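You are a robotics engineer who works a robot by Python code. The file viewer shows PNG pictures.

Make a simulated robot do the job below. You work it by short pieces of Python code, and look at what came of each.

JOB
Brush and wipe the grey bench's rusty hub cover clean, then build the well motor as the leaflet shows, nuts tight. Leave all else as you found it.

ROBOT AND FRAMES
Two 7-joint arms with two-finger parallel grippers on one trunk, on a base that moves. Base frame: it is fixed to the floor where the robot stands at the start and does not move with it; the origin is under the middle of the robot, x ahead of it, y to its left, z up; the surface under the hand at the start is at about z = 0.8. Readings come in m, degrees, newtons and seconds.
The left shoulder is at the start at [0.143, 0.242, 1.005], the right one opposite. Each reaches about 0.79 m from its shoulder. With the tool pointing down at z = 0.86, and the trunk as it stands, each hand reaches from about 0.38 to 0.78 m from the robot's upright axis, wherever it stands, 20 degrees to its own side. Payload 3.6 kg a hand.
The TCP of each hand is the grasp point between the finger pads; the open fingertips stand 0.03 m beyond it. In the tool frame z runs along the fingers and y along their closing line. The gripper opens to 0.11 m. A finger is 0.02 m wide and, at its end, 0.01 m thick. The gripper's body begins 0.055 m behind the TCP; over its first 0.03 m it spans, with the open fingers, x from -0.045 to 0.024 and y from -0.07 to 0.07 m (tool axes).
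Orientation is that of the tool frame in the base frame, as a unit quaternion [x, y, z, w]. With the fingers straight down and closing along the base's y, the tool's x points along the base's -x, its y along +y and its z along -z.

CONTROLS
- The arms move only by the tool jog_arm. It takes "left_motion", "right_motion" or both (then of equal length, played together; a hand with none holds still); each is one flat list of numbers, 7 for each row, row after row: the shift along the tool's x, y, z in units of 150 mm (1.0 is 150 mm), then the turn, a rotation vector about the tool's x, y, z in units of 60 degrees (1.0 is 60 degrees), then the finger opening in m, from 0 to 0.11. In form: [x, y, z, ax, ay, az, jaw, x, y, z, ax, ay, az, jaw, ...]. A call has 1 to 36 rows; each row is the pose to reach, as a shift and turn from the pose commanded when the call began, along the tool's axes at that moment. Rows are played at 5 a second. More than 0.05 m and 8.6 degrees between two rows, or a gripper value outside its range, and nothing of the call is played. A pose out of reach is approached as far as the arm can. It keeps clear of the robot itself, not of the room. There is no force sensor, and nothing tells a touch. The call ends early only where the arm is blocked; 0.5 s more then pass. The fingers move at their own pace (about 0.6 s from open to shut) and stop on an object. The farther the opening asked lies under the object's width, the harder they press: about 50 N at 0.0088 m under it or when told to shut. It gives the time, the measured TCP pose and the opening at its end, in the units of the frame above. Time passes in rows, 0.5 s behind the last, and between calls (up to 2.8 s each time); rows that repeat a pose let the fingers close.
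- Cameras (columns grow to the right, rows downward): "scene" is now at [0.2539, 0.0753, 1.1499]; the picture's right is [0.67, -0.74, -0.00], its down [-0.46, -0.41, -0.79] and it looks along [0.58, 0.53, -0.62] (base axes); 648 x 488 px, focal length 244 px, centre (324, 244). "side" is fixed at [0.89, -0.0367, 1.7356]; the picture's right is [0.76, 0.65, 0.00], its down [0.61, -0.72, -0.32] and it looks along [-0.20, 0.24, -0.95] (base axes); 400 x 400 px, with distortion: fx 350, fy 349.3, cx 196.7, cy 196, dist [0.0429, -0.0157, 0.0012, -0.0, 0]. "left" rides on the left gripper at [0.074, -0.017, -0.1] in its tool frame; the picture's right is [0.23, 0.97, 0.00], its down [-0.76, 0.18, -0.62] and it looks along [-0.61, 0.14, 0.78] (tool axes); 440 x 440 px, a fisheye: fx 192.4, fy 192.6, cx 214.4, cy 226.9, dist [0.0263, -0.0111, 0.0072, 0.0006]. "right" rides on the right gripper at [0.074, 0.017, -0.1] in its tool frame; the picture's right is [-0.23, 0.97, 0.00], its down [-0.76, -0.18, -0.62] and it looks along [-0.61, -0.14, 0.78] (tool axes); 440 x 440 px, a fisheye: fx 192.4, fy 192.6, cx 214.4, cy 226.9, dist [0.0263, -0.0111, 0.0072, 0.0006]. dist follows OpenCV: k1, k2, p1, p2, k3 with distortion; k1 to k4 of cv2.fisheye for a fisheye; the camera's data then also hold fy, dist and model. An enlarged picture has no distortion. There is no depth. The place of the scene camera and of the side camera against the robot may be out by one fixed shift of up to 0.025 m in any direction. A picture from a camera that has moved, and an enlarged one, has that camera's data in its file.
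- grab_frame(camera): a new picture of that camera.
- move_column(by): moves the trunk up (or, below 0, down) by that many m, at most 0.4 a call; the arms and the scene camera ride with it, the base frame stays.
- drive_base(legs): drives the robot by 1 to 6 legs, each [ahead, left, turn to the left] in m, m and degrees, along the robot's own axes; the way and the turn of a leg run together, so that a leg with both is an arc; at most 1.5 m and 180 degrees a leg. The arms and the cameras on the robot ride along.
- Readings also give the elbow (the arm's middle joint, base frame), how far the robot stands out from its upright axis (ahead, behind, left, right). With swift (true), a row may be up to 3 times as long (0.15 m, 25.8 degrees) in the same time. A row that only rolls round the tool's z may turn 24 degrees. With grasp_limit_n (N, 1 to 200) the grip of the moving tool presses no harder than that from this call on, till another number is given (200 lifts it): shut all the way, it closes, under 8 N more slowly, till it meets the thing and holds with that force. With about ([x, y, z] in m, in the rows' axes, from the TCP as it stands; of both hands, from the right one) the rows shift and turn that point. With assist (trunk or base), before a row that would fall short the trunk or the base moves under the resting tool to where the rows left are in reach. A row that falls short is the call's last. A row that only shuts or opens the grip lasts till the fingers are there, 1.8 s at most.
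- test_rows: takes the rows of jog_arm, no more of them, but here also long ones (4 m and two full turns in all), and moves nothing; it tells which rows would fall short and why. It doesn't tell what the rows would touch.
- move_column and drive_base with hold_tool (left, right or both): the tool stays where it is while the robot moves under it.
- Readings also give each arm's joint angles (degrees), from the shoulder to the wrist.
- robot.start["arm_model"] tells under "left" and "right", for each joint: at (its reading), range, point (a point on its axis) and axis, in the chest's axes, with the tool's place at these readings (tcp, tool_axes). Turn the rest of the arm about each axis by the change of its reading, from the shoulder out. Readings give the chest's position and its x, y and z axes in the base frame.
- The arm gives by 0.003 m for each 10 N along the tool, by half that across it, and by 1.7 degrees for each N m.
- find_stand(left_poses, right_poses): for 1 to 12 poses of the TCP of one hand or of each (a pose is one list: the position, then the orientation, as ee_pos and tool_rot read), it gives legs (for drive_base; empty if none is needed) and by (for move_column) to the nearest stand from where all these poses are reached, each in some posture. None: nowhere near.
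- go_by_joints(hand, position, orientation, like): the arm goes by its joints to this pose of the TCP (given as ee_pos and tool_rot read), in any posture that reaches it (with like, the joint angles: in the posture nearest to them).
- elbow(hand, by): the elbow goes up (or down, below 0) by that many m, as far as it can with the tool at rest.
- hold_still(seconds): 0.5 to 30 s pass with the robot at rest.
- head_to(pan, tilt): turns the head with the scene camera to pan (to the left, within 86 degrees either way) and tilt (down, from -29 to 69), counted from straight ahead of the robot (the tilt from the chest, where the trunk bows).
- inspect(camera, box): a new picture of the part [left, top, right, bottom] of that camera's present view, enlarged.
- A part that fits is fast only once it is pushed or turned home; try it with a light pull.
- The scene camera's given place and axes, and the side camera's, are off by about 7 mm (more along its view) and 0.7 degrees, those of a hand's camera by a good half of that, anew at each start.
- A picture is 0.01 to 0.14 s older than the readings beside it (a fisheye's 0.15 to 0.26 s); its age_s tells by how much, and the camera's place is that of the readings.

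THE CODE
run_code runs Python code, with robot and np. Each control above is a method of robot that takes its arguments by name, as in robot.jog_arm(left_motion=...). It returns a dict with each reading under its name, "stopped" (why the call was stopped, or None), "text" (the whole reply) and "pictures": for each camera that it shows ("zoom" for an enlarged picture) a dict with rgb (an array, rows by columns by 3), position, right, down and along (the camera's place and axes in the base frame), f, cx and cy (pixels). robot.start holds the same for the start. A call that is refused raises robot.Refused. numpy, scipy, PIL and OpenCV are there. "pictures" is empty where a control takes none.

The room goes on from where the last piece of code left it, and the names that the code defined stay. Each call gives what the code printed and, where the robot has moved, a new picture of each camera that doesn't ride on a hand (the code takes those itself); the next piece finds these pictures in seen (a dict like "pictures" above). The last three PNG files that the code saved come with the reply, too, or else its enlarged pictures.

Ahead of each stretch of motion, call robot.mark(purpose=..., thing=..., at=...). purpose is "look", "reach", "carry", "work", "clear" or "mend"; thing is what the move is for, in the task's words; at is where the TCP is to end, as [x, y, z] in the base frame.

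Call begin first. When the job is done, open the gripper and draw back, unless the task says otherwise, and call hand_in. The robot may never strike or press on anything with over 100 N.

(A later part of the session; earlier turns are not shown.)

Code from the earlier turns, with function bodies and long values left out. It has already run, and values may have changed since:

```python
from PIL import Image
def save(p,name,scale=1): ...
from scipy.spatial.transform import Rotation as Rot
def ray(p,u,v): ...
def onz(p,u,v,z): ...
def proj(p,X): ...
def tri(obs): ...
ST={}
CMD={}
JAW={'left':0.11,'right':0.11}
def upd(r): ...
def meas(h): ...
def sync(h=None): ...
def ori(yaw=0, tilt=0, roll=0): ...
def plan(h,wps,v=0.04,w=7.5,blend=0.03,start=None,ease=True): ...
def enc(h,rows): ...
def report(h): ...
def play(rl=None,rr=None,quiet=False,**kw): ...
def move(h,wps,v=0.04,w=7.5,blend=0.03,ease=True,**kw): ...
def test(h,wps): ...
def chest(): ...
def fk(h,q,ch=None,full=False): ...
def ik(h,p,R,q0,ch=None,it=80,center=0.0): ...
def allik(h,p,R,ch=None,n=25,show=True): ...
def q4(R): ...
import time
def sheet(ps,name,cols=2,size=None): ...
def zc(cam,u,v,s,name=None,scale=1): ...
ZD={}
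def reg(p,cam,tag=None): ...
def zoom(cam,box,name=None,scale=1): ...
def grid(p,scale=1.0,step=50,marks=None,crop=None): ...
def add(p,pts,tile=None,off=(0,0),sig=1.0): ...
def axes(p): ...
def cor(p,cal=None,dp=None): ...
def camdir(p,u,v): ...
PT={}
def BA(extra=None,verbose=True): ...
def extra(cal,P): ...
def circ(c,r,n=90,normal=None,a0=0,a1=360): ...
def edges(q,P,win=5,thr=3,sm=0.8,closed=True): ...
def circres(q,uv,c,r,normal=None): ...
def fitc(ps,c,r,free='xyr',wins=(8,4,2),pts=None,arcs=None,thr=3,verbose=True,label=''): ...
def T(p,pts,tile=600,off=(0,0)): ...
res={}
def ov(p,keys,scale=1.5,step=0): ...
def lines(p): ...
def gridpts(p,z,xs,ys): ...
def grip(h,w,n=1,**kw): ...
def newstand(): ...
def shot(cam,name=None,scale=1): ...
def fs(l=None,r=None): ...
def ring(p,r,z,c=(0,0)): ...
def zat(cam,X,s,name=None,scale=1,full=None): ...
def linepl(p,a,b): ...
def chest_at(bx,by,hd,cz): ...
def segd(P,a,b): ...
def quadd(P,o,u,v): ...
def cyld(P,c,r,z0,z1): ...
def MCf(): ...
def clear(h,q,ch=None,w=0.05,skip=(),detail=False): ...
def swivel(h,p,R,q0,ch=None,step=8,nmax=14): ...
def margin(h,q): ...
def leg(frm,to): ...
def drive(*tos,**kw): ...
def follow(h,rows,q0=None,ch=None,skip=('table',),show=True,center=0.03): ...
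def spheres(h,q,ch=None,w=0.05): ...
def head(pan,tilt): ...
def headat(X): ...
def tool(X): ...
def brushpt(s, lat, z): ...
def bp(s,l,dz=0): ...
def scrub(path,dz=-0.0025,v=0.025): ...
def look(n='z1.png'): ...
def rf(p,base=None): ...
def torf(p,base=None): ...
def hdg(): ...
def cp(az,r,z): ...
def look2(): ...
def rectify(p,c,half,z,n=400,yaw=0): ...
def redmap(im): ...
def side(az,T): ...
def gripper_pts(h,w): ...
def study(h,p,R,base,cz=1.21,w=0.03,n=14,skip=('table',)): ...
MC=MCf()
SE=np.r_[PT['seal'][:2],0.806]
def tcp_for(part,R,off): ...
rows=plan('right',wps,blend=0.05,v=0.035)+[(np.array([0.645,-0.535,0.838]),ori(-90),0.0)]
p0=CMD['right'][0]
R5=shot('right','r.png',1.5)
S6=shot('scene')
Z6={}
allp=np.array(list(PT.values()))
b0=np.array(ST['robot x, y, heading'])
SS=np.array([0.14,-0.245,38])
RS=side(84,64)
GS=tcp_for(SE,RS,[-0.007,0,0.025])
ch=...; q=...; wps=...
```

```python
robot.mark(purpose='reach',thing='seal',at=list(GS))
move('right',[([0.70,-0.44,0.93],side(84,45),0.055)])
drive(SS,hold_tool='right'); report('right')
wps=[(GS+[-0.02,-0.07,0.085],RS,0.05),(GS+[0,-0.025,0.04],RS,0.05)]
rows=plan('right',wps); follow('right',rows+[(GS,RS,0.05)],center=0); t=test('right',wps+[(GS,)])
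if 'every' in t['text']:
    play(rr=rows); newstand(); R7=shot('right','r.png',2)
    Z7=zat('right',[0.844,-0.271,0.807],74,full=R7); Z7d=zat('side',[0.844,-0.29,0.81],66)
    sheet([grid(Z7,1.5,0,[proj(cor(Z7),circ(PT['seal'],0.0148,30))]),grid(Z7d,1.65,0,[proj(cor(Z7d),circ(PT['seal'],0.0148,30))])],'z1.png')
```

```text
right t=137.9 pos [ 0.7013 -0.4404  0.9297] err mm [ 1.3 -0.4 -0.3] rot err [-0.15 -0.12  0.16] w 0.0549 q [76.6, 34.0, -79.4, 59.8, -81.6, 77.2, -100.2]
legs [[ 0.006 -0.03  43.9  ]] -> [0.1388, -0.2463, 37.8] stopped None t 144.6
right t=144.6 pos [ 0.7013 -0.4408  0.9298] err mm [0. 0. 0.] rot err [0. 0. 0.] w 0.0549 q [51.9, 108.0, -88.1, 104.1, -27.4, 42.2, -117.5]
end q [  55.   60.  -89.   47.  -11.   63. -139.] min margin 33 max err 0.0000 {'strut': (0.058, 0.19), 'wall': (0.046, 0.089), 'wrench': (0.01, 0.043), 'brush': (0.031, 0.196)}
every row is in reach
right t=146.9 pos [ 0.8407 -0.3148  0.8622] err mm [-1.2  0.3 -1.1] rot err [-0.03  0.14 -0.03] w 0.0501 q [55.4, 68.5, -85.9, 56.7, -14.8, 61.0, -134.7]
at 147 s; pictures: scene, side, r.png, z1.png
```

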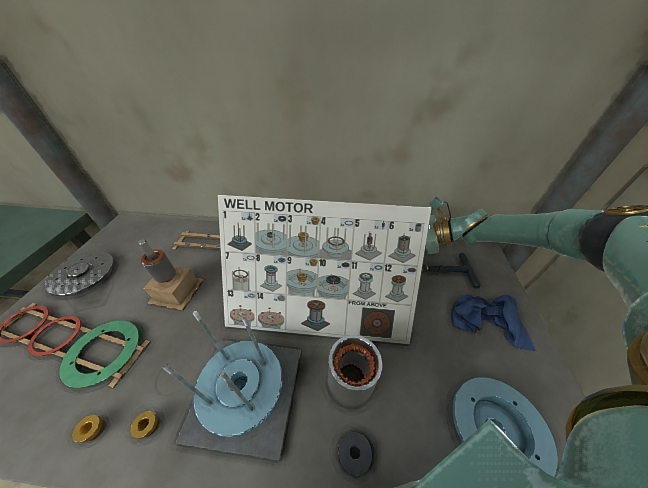

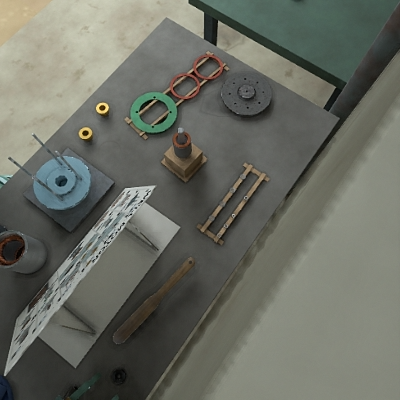

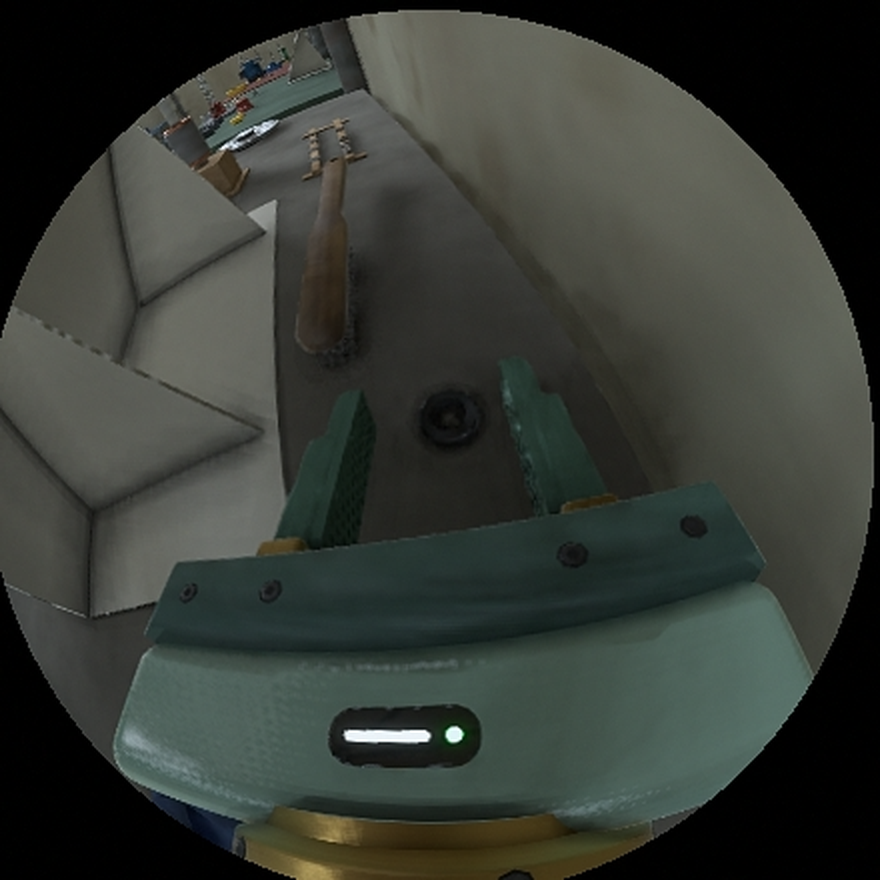

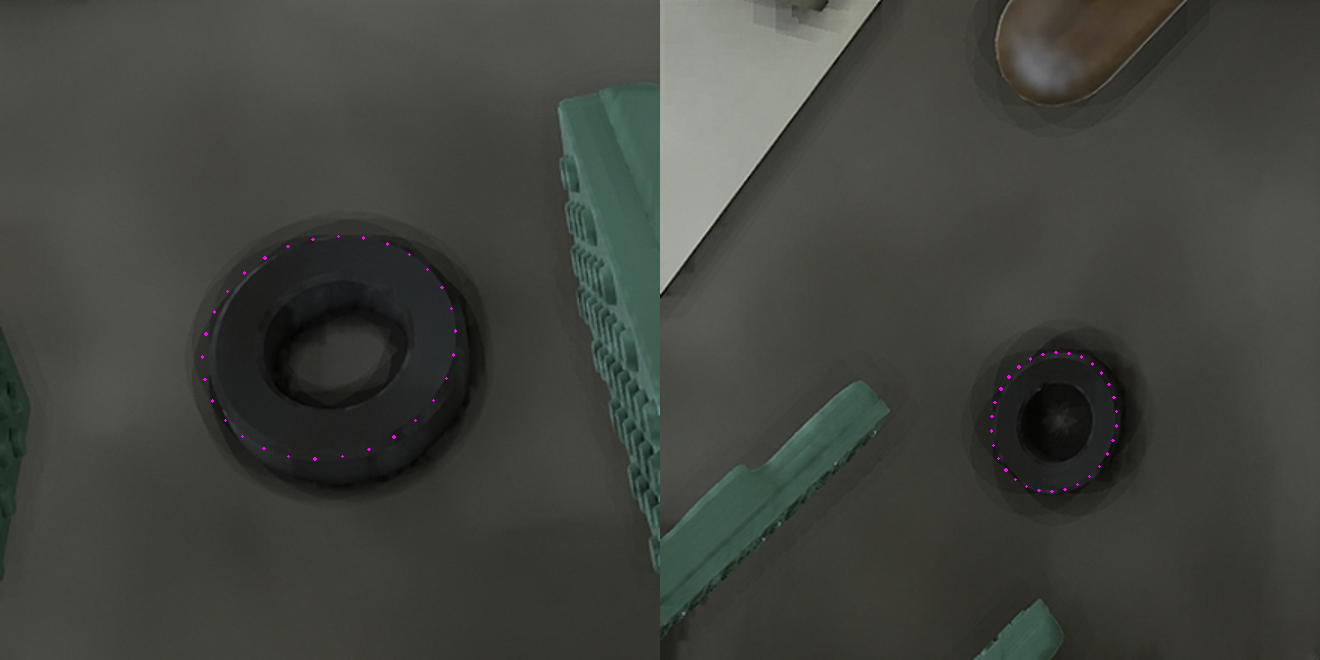

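```python
def finger_outline(w,zs=0.0):
    P=[]
    for s in(-1,1):
        for y in(w/2,w/2+0.01):
            for x in np.linspace(-0.01,0.01,9): P.append((x,s*y,0.03))
            for x in(-0.01,0.01):
                for z in np.arange(0.03,zs,-0.0025): P.append((x,s*y,z))
    return np.array(P)
def fo(p,h):
    tp,tR=meas(h); return proj(cor(p),tp+tR.apply(finger_outline(ST[h+'_gripper_width'])))
za=zc('right',176,207,50); zb=zc('right',262,193,50)
sheet([grid(za,1.4,0,[fo(za,'right')]),grid(zb,1.4,0,[fo(zb,'right')]),grid(Z7d,1.54,0,[fo(Z7d,'right')])],'z1.png',3)
```

```text
at 147 s; pictures: z1.png
```

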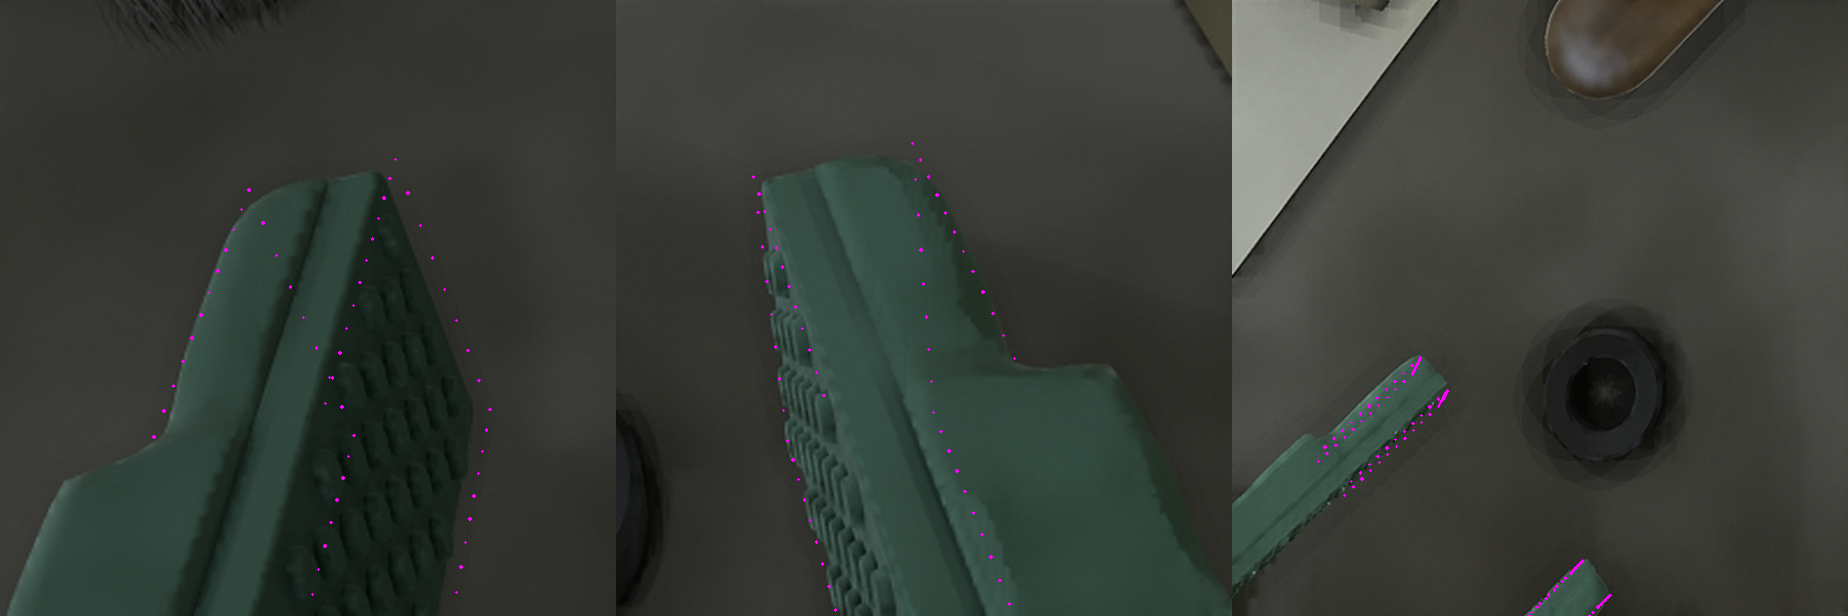

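```python
add(Z7,dict(seal=(336,346)),660,(0,0),2); BA(extra,False); print(PT['seal'])
c,r_,E,_=fitc([Z7],PT['seal'],0.0088,'xyr',(6,3),label='seal hole',thr=1.0)
def corner_tcp(cxy,zc_,R,az,ahead):
    d=np.array([np.cos(np.radians(az)),np.sin(np.radians(az)),0]); return np.r_[cxy[:2],zc_]+ahead*d-R.apply([-0.01,0,0.0297])
GS=corner_tcp(c,0.8008,RS,84,0.0028); print(GS)
e=meas('right')[0]-CMD['right'][0]; print(e)
G=GS-0.5*e
rows=plan('right',[(G+[0,-0.003,0.008],RS,0.044)],v=0.02,ease=False)+[(G+[0,0,0.002],RS,0.044),(G,RS,0.044)]
play(rr=rows); newstand()
Z8=zat('right',c,74); Image.fromarray(grid(Z8,1.5,0,[fo(Z8,'right')])).save('z1.png')
tp,tR=meas('right'); print('corner',tp+tR.apply([-0.01,0,0.0297]))
```

```text
[ 0.8444 -0.2713  0.8059]
seal hole c [ 0.8444 -0.271   0.8059] dia 0.0170  n [120] med px 0.14 inl 0.90
[ 0.8424 -0.2904  0.8228]
[-0.0012  0.0003 -0.0011]
right t=148.0 pos [ 0.8418 -0.2913  0.8229] err mm [-1.2 -0.8 -0.4] rot err [-0.03  0.14 -0.03] w 0.0438 q [52.8, 60.0, -84.8, 47.1, -14.5, 62.7, -137.8]
corner [ 0.8441 -0.2691  0.8009]
at 148 s; pictures: scene, side, z1.png
```

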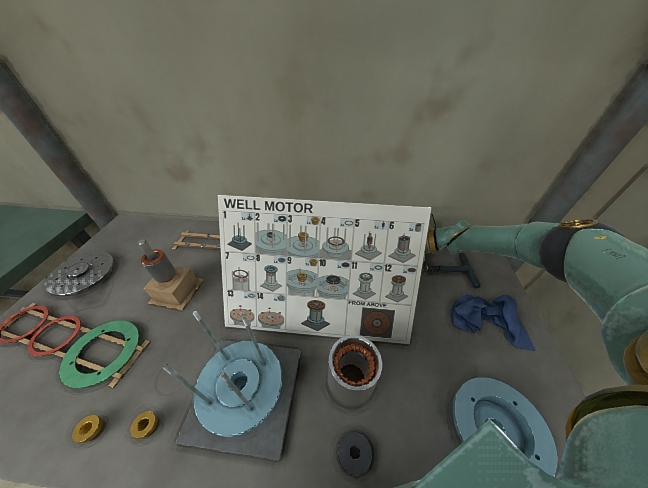

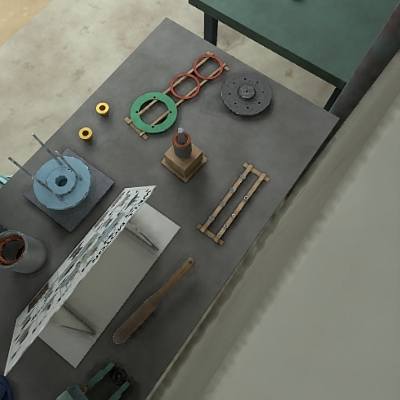

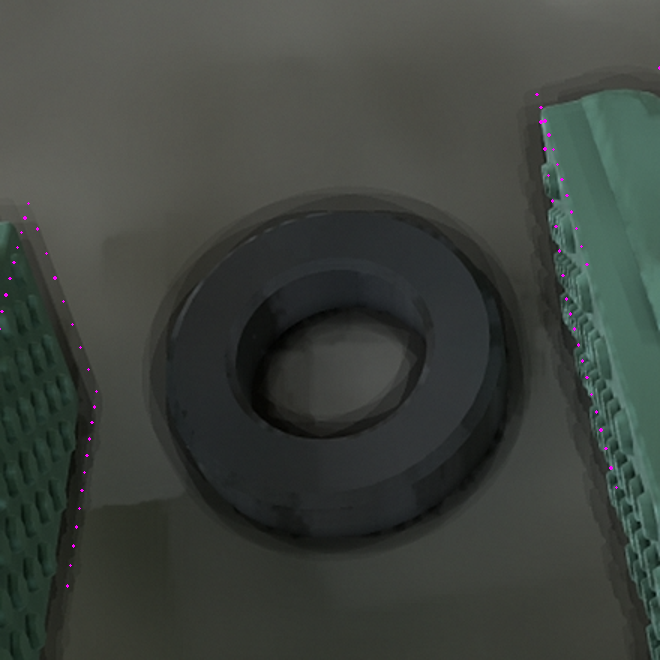

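```python
c2,r2_,_,_=fitc([Z7,Z8],c,0.0085,'xyzr',(6,3),label='seal hole',thr=1.0)
c3,_,_,_=fitc([Z8],c,r2_,'xyz',(6,3),label='seal hole 8',thr=1.0); RSEAL=r2_
G=CMD['right'][0]+[0.0003,0.0014,0]
play(rr=[(G,RS,0.04),(G,RS,0.0),(G,RS,0.0),(G,RS,0.0)],grasp_limit_n=25)
robot.mark(purpose='carry',thing='seal',at=[MC[0],MC[1],0.885])
move('right',[(G+[0,0,0.03],RS,0.0),(G+[-0.02,-0.08,0.10],RS)],v=0.03); newstand()
def intool(h,X): tp,tR=meas(h); return tR.inv().apply(np.array(X)-tp)
def fromtool(h,x): tp,tR=meas(h); return tp+tR.apply(x)
off=RS.inv().apply(c2-G)
Z9=zat('right',fromtool('right',off),74)
cs,_,_,tl=fitc([Z9],fromtool('right',off),RSEAL,'xyzab',(12,6,3),label='held',thr=1.0); print(off,intool('right',cs))
Image.fromarray(grid(Z9,1.5,0,[proj(cor(Z9),circ(cs,RSEAL,30,[tl[0],tl[1],1]))])).save('z1.png')
```

```text
seal hole c [ 0.8438 -0.2583  0.7854] dia 0.0192  n [120, 106] med px 0.34 inl 0.68
seal hole 8 c [ 0.8443 -0.2684  0.8   ] dia 0.0192  n [112] med px 0.46 inl 0.67
right t=149.7 pos [ 0.8412 -0.2889  0.8232] err mm [-2.1  0.2 -0.1] rot err [ 0.01  0.18 -0.1 ] w 0.0285 q [52.9, 59.9, -84.8, 47.2, -14.5, 62.4, -137.5]
right t=151.4 pos [ 0.8215 -0.3683  0.9245] err mm [-1.8  0.8  1.2] rot err [-0.1   0.21  0.01] w 0.0285 q [58.4, 82.7, -87.3, 69.7, -16.3, 62.4, -132.3]
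held c [ 0.8244 -0.3411  0.89  ] dia 0.0192 tilt [ 0.2409 -0.6524] n [116] med px 0.13 inl 0.89
[-0.0206 -0.0027  0.0443] [-0.0189  0.0001  0.0398]
at 151 s; pictures: scene, side, z1.png
```

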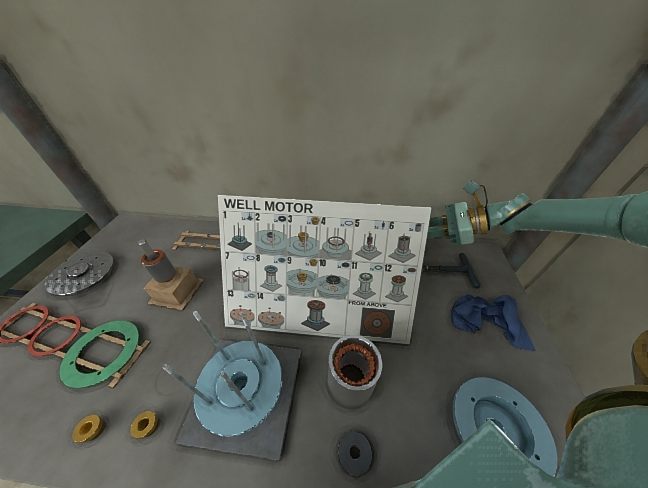

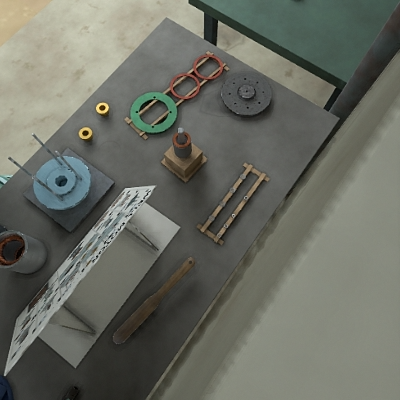

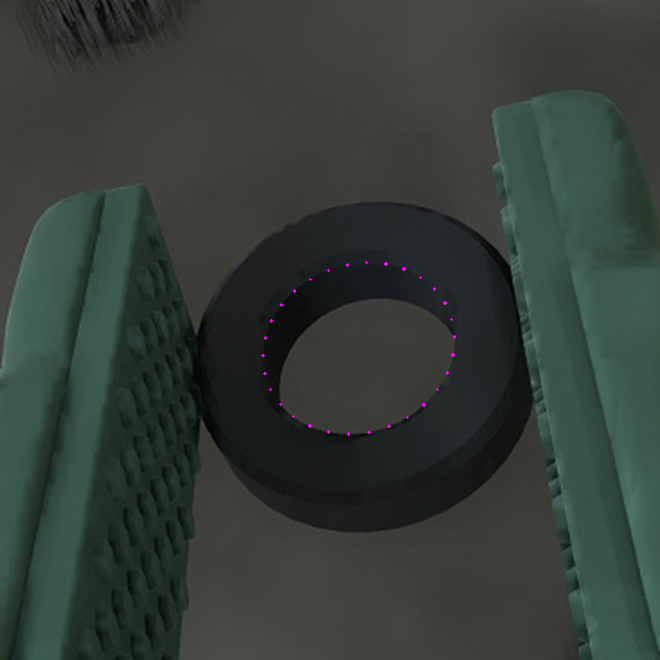

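```python
cs,_,_,tl=fitc([Z9],fromtool('right',RS.inv().apply(c-[0.8412,-0.2889,0.8232])),0.0085,'xyz',(12,6,3),label='held',thr=1.0)
print('by grasp',RS.inv().apply(c-[0.8412,-0.2889,0.8232]),'by picture',intool('right',cs)); OFFS=intool('right',cs)
def best_post(h,p,R,ch,w,seeds,q6min=25):
    best=None
    for s in seeds:
        for q in swivel(h,p,R,s,ch,step=14,nmax=7):
            if q[5]<q6min: continue
            ca=clear(h,q,ch,w,('table',))[0]; el=fk(h,q,ch,True)[2][3]
            sc=min(margin(h,q),q[5],(ca-0.0)*600,(el[2]-0.85)*400)
            if best is None or sc>best[0]: best=(round(sc),np.round(q))
    return best
seeds=[[40,40,-60,100,-90,60,-80],[20,60,-30,110,-130,50,-40],[80,40,-100,100,-20,50,-110]]
t=time.time()
Rs_=side(48,64); ps=tcp_for([MC[0],MC[1],0.872],Rs_,OFFS)
Rb=side(-42,70); pbu=tcp_for([MC[0],MC[1],0.868],Rb,[-0.007,0,0.023])
Rr=side(-87,64); pr=tcp_for([MC[0],MC[1],0.862],Rr,[-0.009,0,0.027])
for base in [(0,0,0),(-0.05,0,0),(0,-0.1,-25),(0,0,-25),(0.05,0,-40),(0,0.1,-25),(0,0.1,25),(0,0,25),(0.05,0,40),(0,-0.1,25),(-0.05,0.1,0),(-0.05,-0.1,0)]:
    ch=chest_at(*base,1.21)
    print(base,'seal',best_post('right',ps,Rs_,ch,0.03,seeds),'bush',best_post('left',pbu,Rb,ch,0.038,seeds),'ring',best_post('left',pr,Rr,ch,0.09,seeds))
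print(time.time()-t)
```

```text
held c [ 0.8254 -0.351   0.9063] dia 0.0170  n [117] med px 0.12 inl 0.89
by grasp [-0.0076  0.0013  0.0239] by picture [-0.0086  0.0021  0.0238]
(0, 0, 0) seal None bush None ring (41, array([  33.,   30.,  -51.,  103., -109.,   55.,  -69.]))
(-0.05, 0, 0) seal (1, array([   6.,   10.,  -23.,  117., -163.,   60.,  -41.])) bush None ring (52, array([ 44.,  29., -59.,  91., -96.,  52., -75.]))
(0, -0.1, -25) seal None bush (8, array([ -40.,   15.,    7.,  136., -142.,   25.,  -38.])) ring (24, array([ -27.,   73.,   -8.,  120.,  -47.,   27., -106.]))
(0, 0, -25) seal (7, array([  30.,   12.,  -61.,  105., -157.,   48.,  -24.])) bush (7, array([ -29.,  -13.,    0.,  133., -157.,   42.,  -58.])) ring (22, array([  3.,  60., -32., 122., -98.,  27., -57.]))
(0.05, 0, -40) seal (13, array([  36.,    7.,  -75.,  103., -151.,   46.,  -24.])) bush (3, array([ -51.,  -20.,    5.,  140., -130.,   26.,  -75.])) ring (9, array([ -38.,   16.,   19.,  135., -118.,   64.,  -84.]))
(0, 0.1, -25) seal (30, array([  38.,   28.,  -63.,  107., -134.,   38.,  -27.])) bush None ring (27, array([  20.,   44.,  -46.,  117., -129.,   34.,  -32.]))
(0, 0.1, 25) seal (7, array([ -42.,   16.,   20.,  137., -127.,   42.,  -55.])) bush None ring (14, array([ 57.,  -9., -85.,  65., -87.,  47., -79.]))
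(0, 0, 25) seal (5, array([ -27.,  -15.,   13.,  139., -156.,   67.,  -71.])) bush None ring (28, array([ 61.,   5., -86.,  75., -77.,  50., -87.]))
(0.05, 0, 40) seal None bush (3, array([   7.,   -6.,  -58.,  101., -161.,   50.,  -50.])) ring (17, array([ 56.,  -6., -86.,  72., -87.,  60., -90.]))
(0, -0.1, 25) seal None bush (16, array([  13.,    9.,  -41.,  107., -148.,   48.,  -47.])) ring (40, array([  69.,   17.,  -94.,   77.,  -58.,   53., -103.]))
(-0.05, 0.1, 0) seal (24, array([   7.,   36.,  -25.,  119., -140.,   44.,  -31.])) bush None ring (40, array([ 53.,  17., -72.,  83., -97.,  40., -63.]))
(-0.05, -0.1, 0) seal None bush (14, array([  -3.,    7.,  -11.,  117., -150.,   53.,  -54.])) ring (51, array([ 33.,  36., -40.,  93., -97.,  69., -90.]))
3.7150285243988037
at 151 s; pictures: none, as the robot has not moved
```

```python
t=time.time(); out=[]
Rs_=side(57,64); ps=tcp_for([MC[0],MC[1],0.872],Rs_,OFFS)
Rb=side(-55,70); pbu=tcp_for([MC[0],MC[1],0.868],Rb,[-0.007,0,0.023])
for bx in(-0.12,-0.06,0.0):
  for by in(-0.05,0.0,0.05,0.1):
    for hd in(-15,0,15):
        ch=chest_at(bx,by,hd,1.21); a_=best_post('right',ps,Rs_,ch,0.03,seeds[:2]); b_=best_post('left',pbu,Rb,ch,0.038,seeds[:2]) if a_ and a_[0]>10 else None
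        if a_ and b_: out.append((min(a_[0],b_[0]),(bx,by,hd),a_,b_))
out.sort(key=lambda x:-x[0])
for o in out[:8]: print(o)
print(time.time()-t)
```

```text
(31, (-0.12, -0.05, -15), (31, array([  53.,    8.,  -71.,   78., -124.,   32.,  -29.])), (33, array([   5.,   30.,  -15.,  110., -130.,   38.,  -43.])))
(28, (-0.12, 0.0, 0), (32, array([  40.,   32.,  -56.,   99., -132.,   33.,  -22.])), (28, array([  31.,   21.,  -46.,   95., -136.,   32.,  -30.])))
(25, (-0.12, 0.0, 15), (25, array([  12.,   38.,  -24.,  112., -139.,   41.,  -27.])), (29, array([  42.,    6.,  -58.,   78., -121.,   32.,  -46.])))
(24, (-0.12, 0.05, 15), (31, array([   3.,   31.,   -6.,  113., -131.,   53.,  -50.])), (24, array([  45.,    1.,  -65.,   73., -127.,   27.,  -35.])))
(22, (-0.12, -0.05, 0), (22, array([  39.,   24.,  -55.,   96., -142.,   37.,  -18.])), (35, array([  27.,   26.,  -40.,   97., -126.,   35.,  -42.])))
(22, (-0.12, 0.0, -15), (36, array([  48.,   13.,  -62.,   82., -120.,   39.,  -42.])), (22, array([   9.,   24.,  -20.,  108., -142.,   40.,  -36.])))
(21, (-0.06, -0.05, -15), (21, array([  43.,   13.,  -67.,   94., -143.,   38.,  -20.])), (24, array([  -6.,   27.,  -11.,  120., -137.,   39.,  -42.])))
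(19, (-0.12, 0.05, 0), (40, array([  32.,   35.,  -43.,  100., -122.,   40.,  -40.])), (19, array([  30.,   12.,  -45.,   91., -145.,   35.,  -29.])))
4.851630449295044
at 151 s; pictures: none, as the robot has not moved
```

```python
_follow=follow
def follow(h,rows,q0=None,ch=None,skip=('table',),show=True,center=0): return _follow(h,rows,q0,ch,skip,show,center)
AS=(-0.12,0.0,0); ch=chest_at(*AS,1.21)
def carry_pose(h,to):
    p,R=CMD[h]; return rf(torf(p),to),Rot.from_euler('z',to[2]-hdg(),degrees=True)*R
mid=np.array([0.70,-0.42,0.97]); w1=[(mid,side(88,64))]
q=follow('right',plan('right',w1))
st=(rf(torf(mid),AS),side(88-38,64)); print(st[0])
Rs_=side(57,64); ps=tcp_for([MC[0],MC[1],0.876],Rs_,OFFS)
wps=[(ps+[-0.04,-0.08,0.20],Rs_),(ps+[0,0,0.185],Rs_)]
q=follow('right',plan('right',wps,start=st),q,ch)
JAW['right']=0.03
q=follow('right',plan('right',[(ps,Rs_)],start=(wps[-1][0],Rs_),v=0.02),q,ch); JAW['right']=0
```

```text
end q [  55.  106.  -92.  100.  -10.   59. -143.] min margin 29 max err 0.0000 {'leaf': (0.062, 0.186)}
[ 0.217  -0.4812  0.97  ]
end q [  62.   38.  -55.  115. -136.   55.   -4.] min margin 14 max err 0.0000 {'studs': (0.035, 0.141)}
end q [  44.   35.  -62.   99. -133.   30.  -15.] min margin 26 max err 0.0000 {'studs': (0.004, 0.087), 'flange': (0.013, 0.115), 'stator': (0.046, 0.088)}
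at 151 s; pictures: none, as the robot has not moved
```

```python
move('right',w1); drive(AS); headat([MC[0],MC[1],0.92])
wps=[(ps+[-0.04,-0.08,0.20],Rs_),(ps+[0,0,0.185],Rs_)]
rows=plan('right',wps); follow('right',rows); t=test('right',wps+[(ps,)])
if 'every' in t['text']:
    play(rr=rows); newstand(); R8=shot('right'); S8=shot('scene')
    Z={}
    Z['r']=zat('right',[MC[0],MC[1],0.98],200,full=R8); Z['s']=zat('scene',[MC[0],MC[1],0.95],150,full=S8)
    allp=np.array(list(PT.values()))
    sheet([grid(Z['r'],1.6,0,[proj(cor(Z['r']),allp)]),grid(Z['s'],1.4,0,[proj(cor(Z['s']),allp)])],'z1.png')
```

```text
right t=152.8 pos [ 0.7002 -0.4189  0.9705] err mm [0.2 1.1 0.5] rot err [-0.05  0.28 -0.12] w 0.0285 q [57.8, 106.2, -94.1, 99.3, -11.3, 59.2, -141.0]
legs [[ -0.168   0.323 -37.8  ]] -> [-0.1164, 0.0018, 0.0] stopped None t 155.8
end q [  63.   40.  -58.  116. -136.   53.   -2.] min margin 14 max err 0.0000 {'studs': (0.035, 0.141)}
every row is in reach
right t=160.4 pos [ 0.4007 -0.0358  1.0778] err mm [-0.1 -0.4 -1.3] rot err [ 0.02 -0.08 -0.4 ] w 0.0285 q [62.8, 39.8, -58.2, 116.5, -136.3, 52.2, -0.8]
at 160 s; pictures: scene, side, z1.png
```

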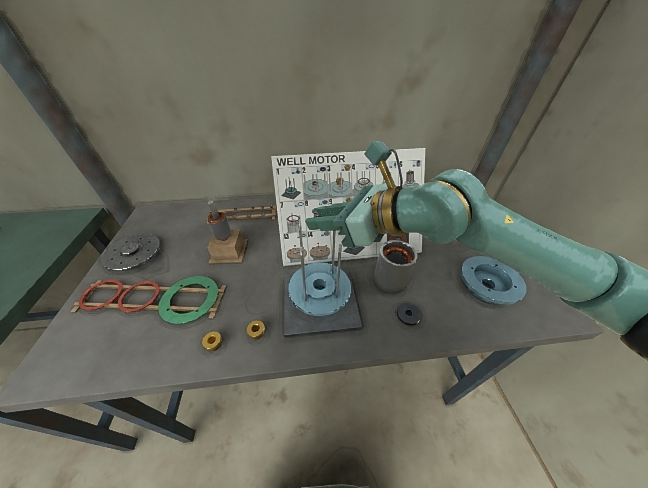

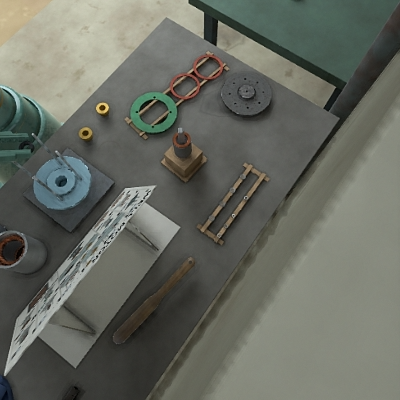

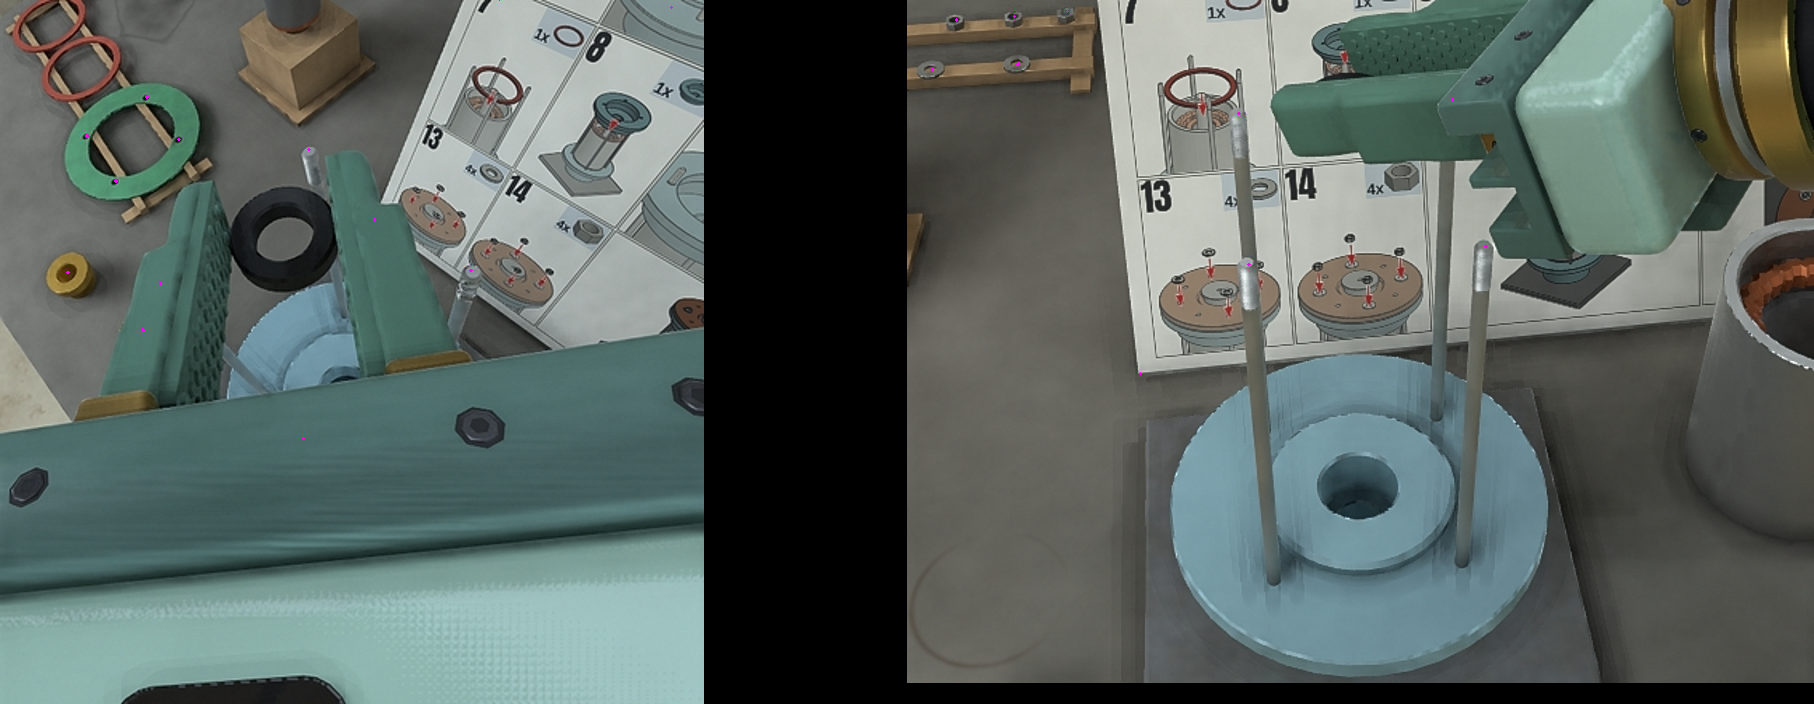

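```python
def near(p,names,pts,tile=None,off=(0,0),sig=1.5): add(p,dict(zip(names,pts)),tile,off,sig)
add(Z['r'],dict(sFL=(309,150),sFR=(470,271),g1=(146,97),g2=(179,139),g3=(114,181),g0=(86,135),b1=(69,272)),704,sig=0.8)
add(Z['s'],dict(sFL=(1238,114),sNL=(1247,262),sNR=(1483,245),lBL=(1140,375),w2=(931,69),w3=(1016,64)),907,(907,0),1.0)
BA(extra); MC=MCf(); print('MC',MC)
Zs=zat('scene',[MC[0],MC[1],0.864],80,full=S8)
cb,rb,_,_=fitc([Zs,ZD['base']],[MC[0],MC[1],0.864],0.0375,'xyzr',(6,3,2),label='spigot')
cbo,rbo,_,_=fitc([Zs,ZD['base']],cb,0.0155,'xyzr',(6,3,2),label='bore')
ps=tcp_for([cb[0],cb[1],0.876],Rs_,OFFS)
move('right',[(ps+[0,0,0.105],Rs_)],v=0.03); newstand()
a=zat('scene',[0.385,-0.06,1.02],80); b=zat('side',[0.39,-0.05,1.02],66); r_=shot('right')
sheet([grid(a,1,0),grid(b,1.22,0),grid(r_,1.1,0)],'z1.png',3)
```

```text
rms 0.46520533833599903 n 166
scene [ 0.3  6.9 -5.9] [0.7  0.26 0.01] sd [1.  2.  1.2] [0.1  0.09 0.08]
side [ 1.6 -0.6 -0.1] [ 0.05 -0.31  0.58] sd [2.3 2.3 2.3] [0.1  0.13 0.09]
left [ 0.6 -2.5 -6.4] [-0.2   0.12  0.24] sd [1.1 1.  1.2] [0.12 0.11 0.1 ]
right [-2.2  0.5  3.5] [-0.02 -0.09  0.01] sd [1.  0.9 1.1] [0.15 0.12 0.13]
shift [11.9 -6.3 -7. ]
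  worst b2 right 0 1.6
  worst sNL scene 0 1.4
  worst sFL scene 0 1.4
  worst seal left 5 1.2
  worst lBL scene 32 1.1
MC [ 0.4122 -0.0217  1.0295]
spigot c [ 0.4123 -0.0217  0.8645] dia 0.0757  n [101, 113] med px 0.31 inl 0.89
bore c [ 0.4122 -0.0215  0.8657] dia 0.0309  n [119, 120] med px 0.16 inl 0.92
right t=161.6 pos [ 0.4    -0.0359  0.9975] err mm [-1.  -0.6 -1.6] rot err [ 0.28 -0.23 -0.44] w 0.0285 q [54.3, 39.3, -61.7, 111.6, -138.7, 41.3, -2.4]
at 162 s; pictures: scene, side, z1.png
```

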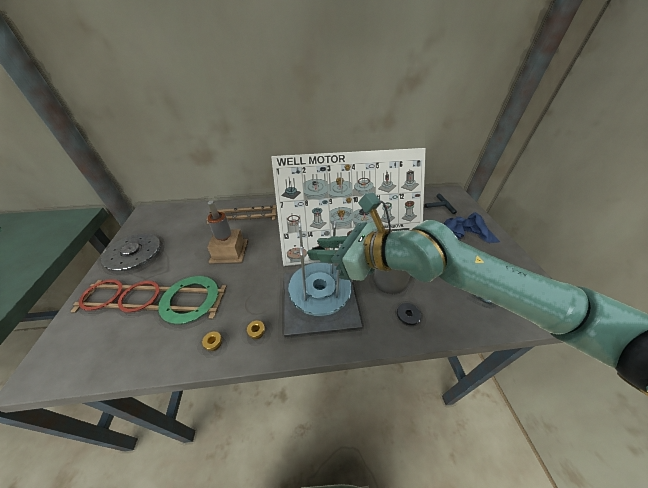

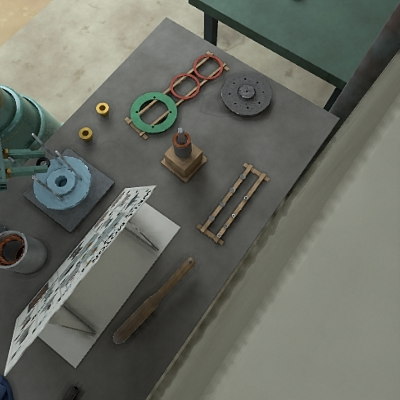

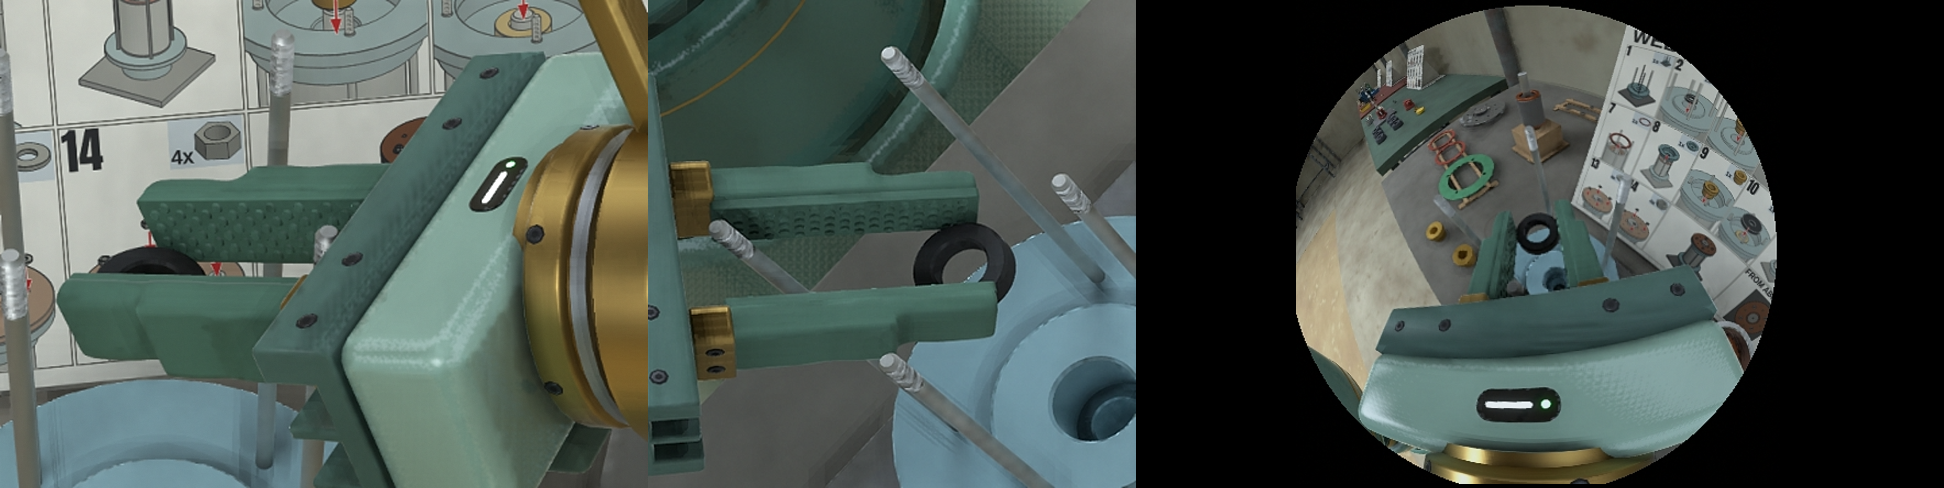

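```python
move('right',[(ps+[0,0,0.005],Rs_)],v=0.022); newstand()
R9=shot('right'); Zr=zat('right',[cb[0],cb[1],0.87],110,full=R9); Zd=zat('side',[cb[0],cb[1],0.872],66); Zs=zat('scene',[cb[0],cb[1],0.872],80)
cs,_,_,tl=fitc([Zr],fromtool('right',OFFS),0.0085,'xyz',(6,3),label='held',thr=1.0); print(intool('right',cs))
cs2,_,_,_=fitc([Zr,Zd],cs,0.0085,'xyz',(3,2),label='held 2 views',thr=1.0)
sp,_,_,_=fitc([Zr],cb,rb,'xy',(6,3,2),label='spigot by hand'); sp2,_,_,_=fitc([Zr],cb,rb,'xyz',(3,2),label='spigot by hand')
def ovs(p,cs_,scale=1.0): return grid(p,scale,0,[(proj(cor(p),circ(c_[0],c_[1],40)),c_[2]) for c_ in cs_])
CS=[(cs,0.0085,(255,0,255)),(cb,rb,(255,255,0)),(cbo,rbo,(255,0,0))]
sheet([ovs(Zr,CS,1.35),ovs(Zd,CS,1.5),ovs(Zs,CS,0.92)],'z1.png',3)
```

```text
right t=163.2 pos [ 0.4028 -0.0341  0.8998] err mm [1.8 1.2 0.7] rot err [ 0.19  0.01 -0.29] w 0.0285 q [46.2, 35.9, -65.1, 99.9, -134.8, 27.4, -9.5]
held c [ 0.4129 -0.0234  0.8865] dia 0.0170  n [56] med px 1.56 inl 0.38
[-0.0056  0.0026  0.0188]
held 2 views c [ 0.4125 -0.024   0.8881] dia 0.0170  n [47, 90] med px 0.85 inl 0.60
spigot by hand c [ 0.4122 -0.0208  0.8645] dia 0.0757  n [75] med px 0.28 inl 0.77
spigot by hand c [ 0.4123 -0.0208  0.8642] dia 0.0757  n [76] med px 0.50 inl 0.72
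at 163 s; pictures: scene, side, z1.png
```

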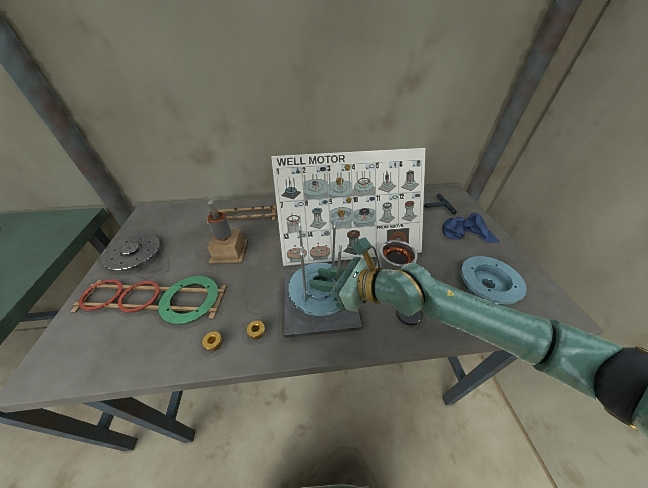

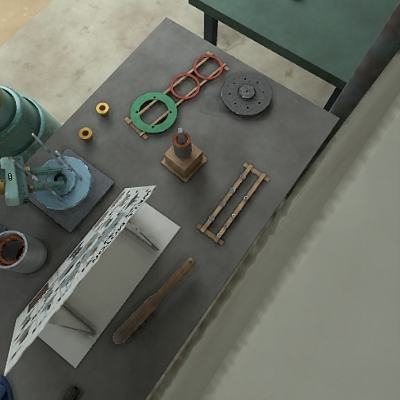

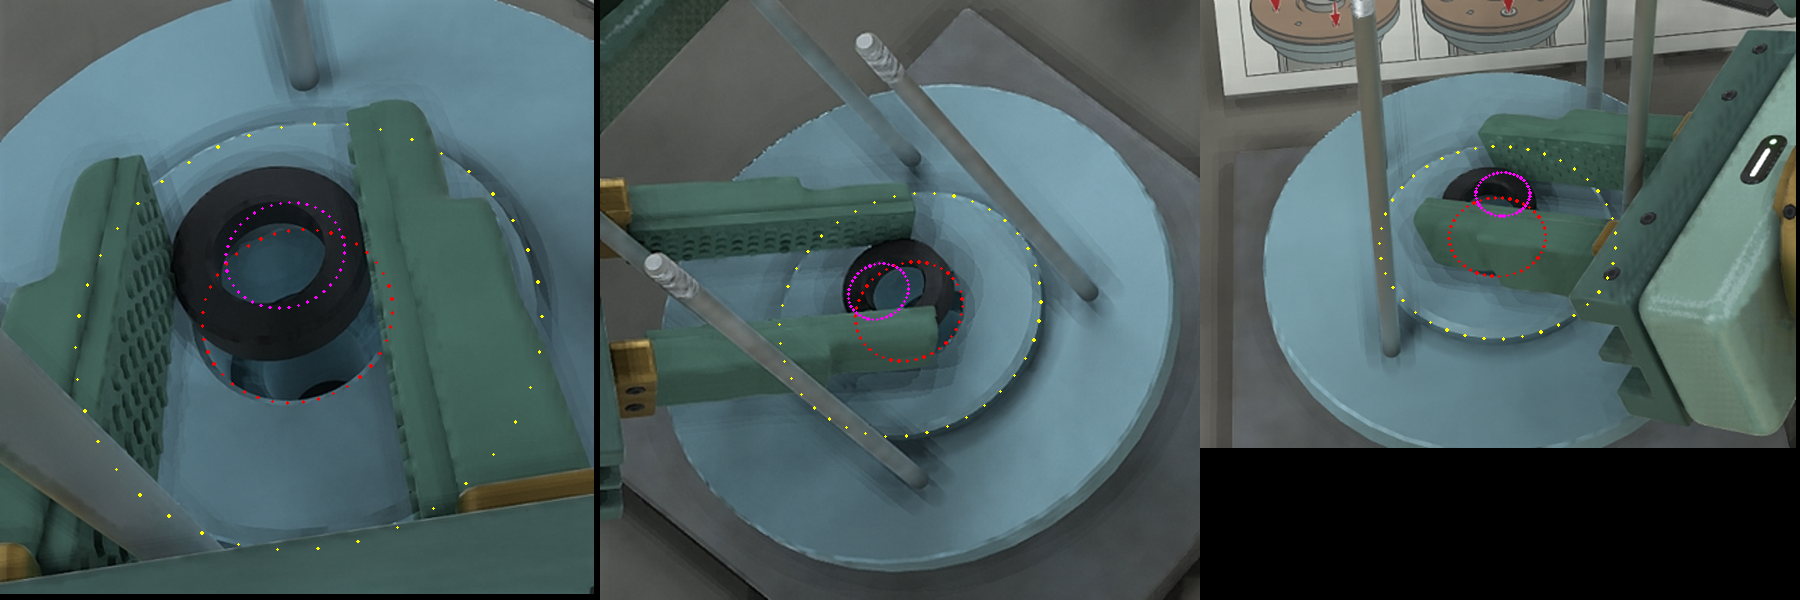

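```python
def _zoom(cam,box,name=None,scale=1):
    r=robot.inspect(camera=cam,box=[int(b) for b in box]); upd(r); p=r['pictures']['zoom']
    if name: save(p,name,scale)
    return p
def shot(cam,name=None,scale=1):
    r=robot.grab_frame(camera=cam); upd(r); p=reg(r['pictures'][cam],cam)
    if name: save(p,name,scale)
    return p
r=robot.grab_frame(camera='right'); print([k for k in r])
newstand(); R9=shot('right'); report('right')
def tcp_of(p):
    h=p['cam']; sy=-1 if h=='left' else 1
    return p
Zr=zat('right',[cb[0],cb[1],0.87],110,full=R9); Zd=zat('side',[cb[0],cb[1],0.872],66); Zs=zat('scene',[cb[0],cb[1],0.872],80)
tp,tR=meas('right'); print('cam in tool',tR.inv().apply(Zr['position']-tp),tR.inv().apply(Zr['along']))
g=fromtool('right',[-0.008,0,0.024])
cs,_,_,tl=fitc([Zr],g,0.0142,'xyz',(5,3),arcs=[(-10,130)],label='held outer',thr=3.0); print(intool('right',cs))
CS=[(g,0.0085,(255,0,255)),(g,0.0145,(255,0,255)),(g-[0,0,0.0065],0.0145,(0,255,255)),(cb,rb,(255,255,0)),(cbo,rbo,(255,0,0))]
def bright(p,k=1.0,gam=0.6):
    q=dict(p); q['rgb']=np.clip(255*(np.asarray(p['rgb'])/255.)**gam*k,0,255).astype('uint8'); return q
Zr2=zat('right',g,66,full=R9); Zd2=zat('side',g,30)
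sheet([ovs(bright(Zr2),CS,1.8),ovs(bright(Zd2),CS,1.98)],'z1.png',2)
```

```text
['stopped', 'text', 'taken', 'pictures']
right t=163.2 pos [ 0.4028 -0.0341  0.8998] err mm [1.8 1.2 0.7] rot err [ 0.19  0.01 -0.29] w 0.0285 q [46.2, 35.9, -65.1, 99.9, -134.8, 27.4, -9.5]
cam in tool [ 0.0721  0.0171 -0.0987] [-0.6055 -0.1403  0.7834]
held outer c [ 0.4113 -0.0219  0.8876] dia 0.0284  n [46] med px 0.07 inl 1.00
[-0.0045  0.0005  0.0187]
at 163 s; pictures: z1.png
```

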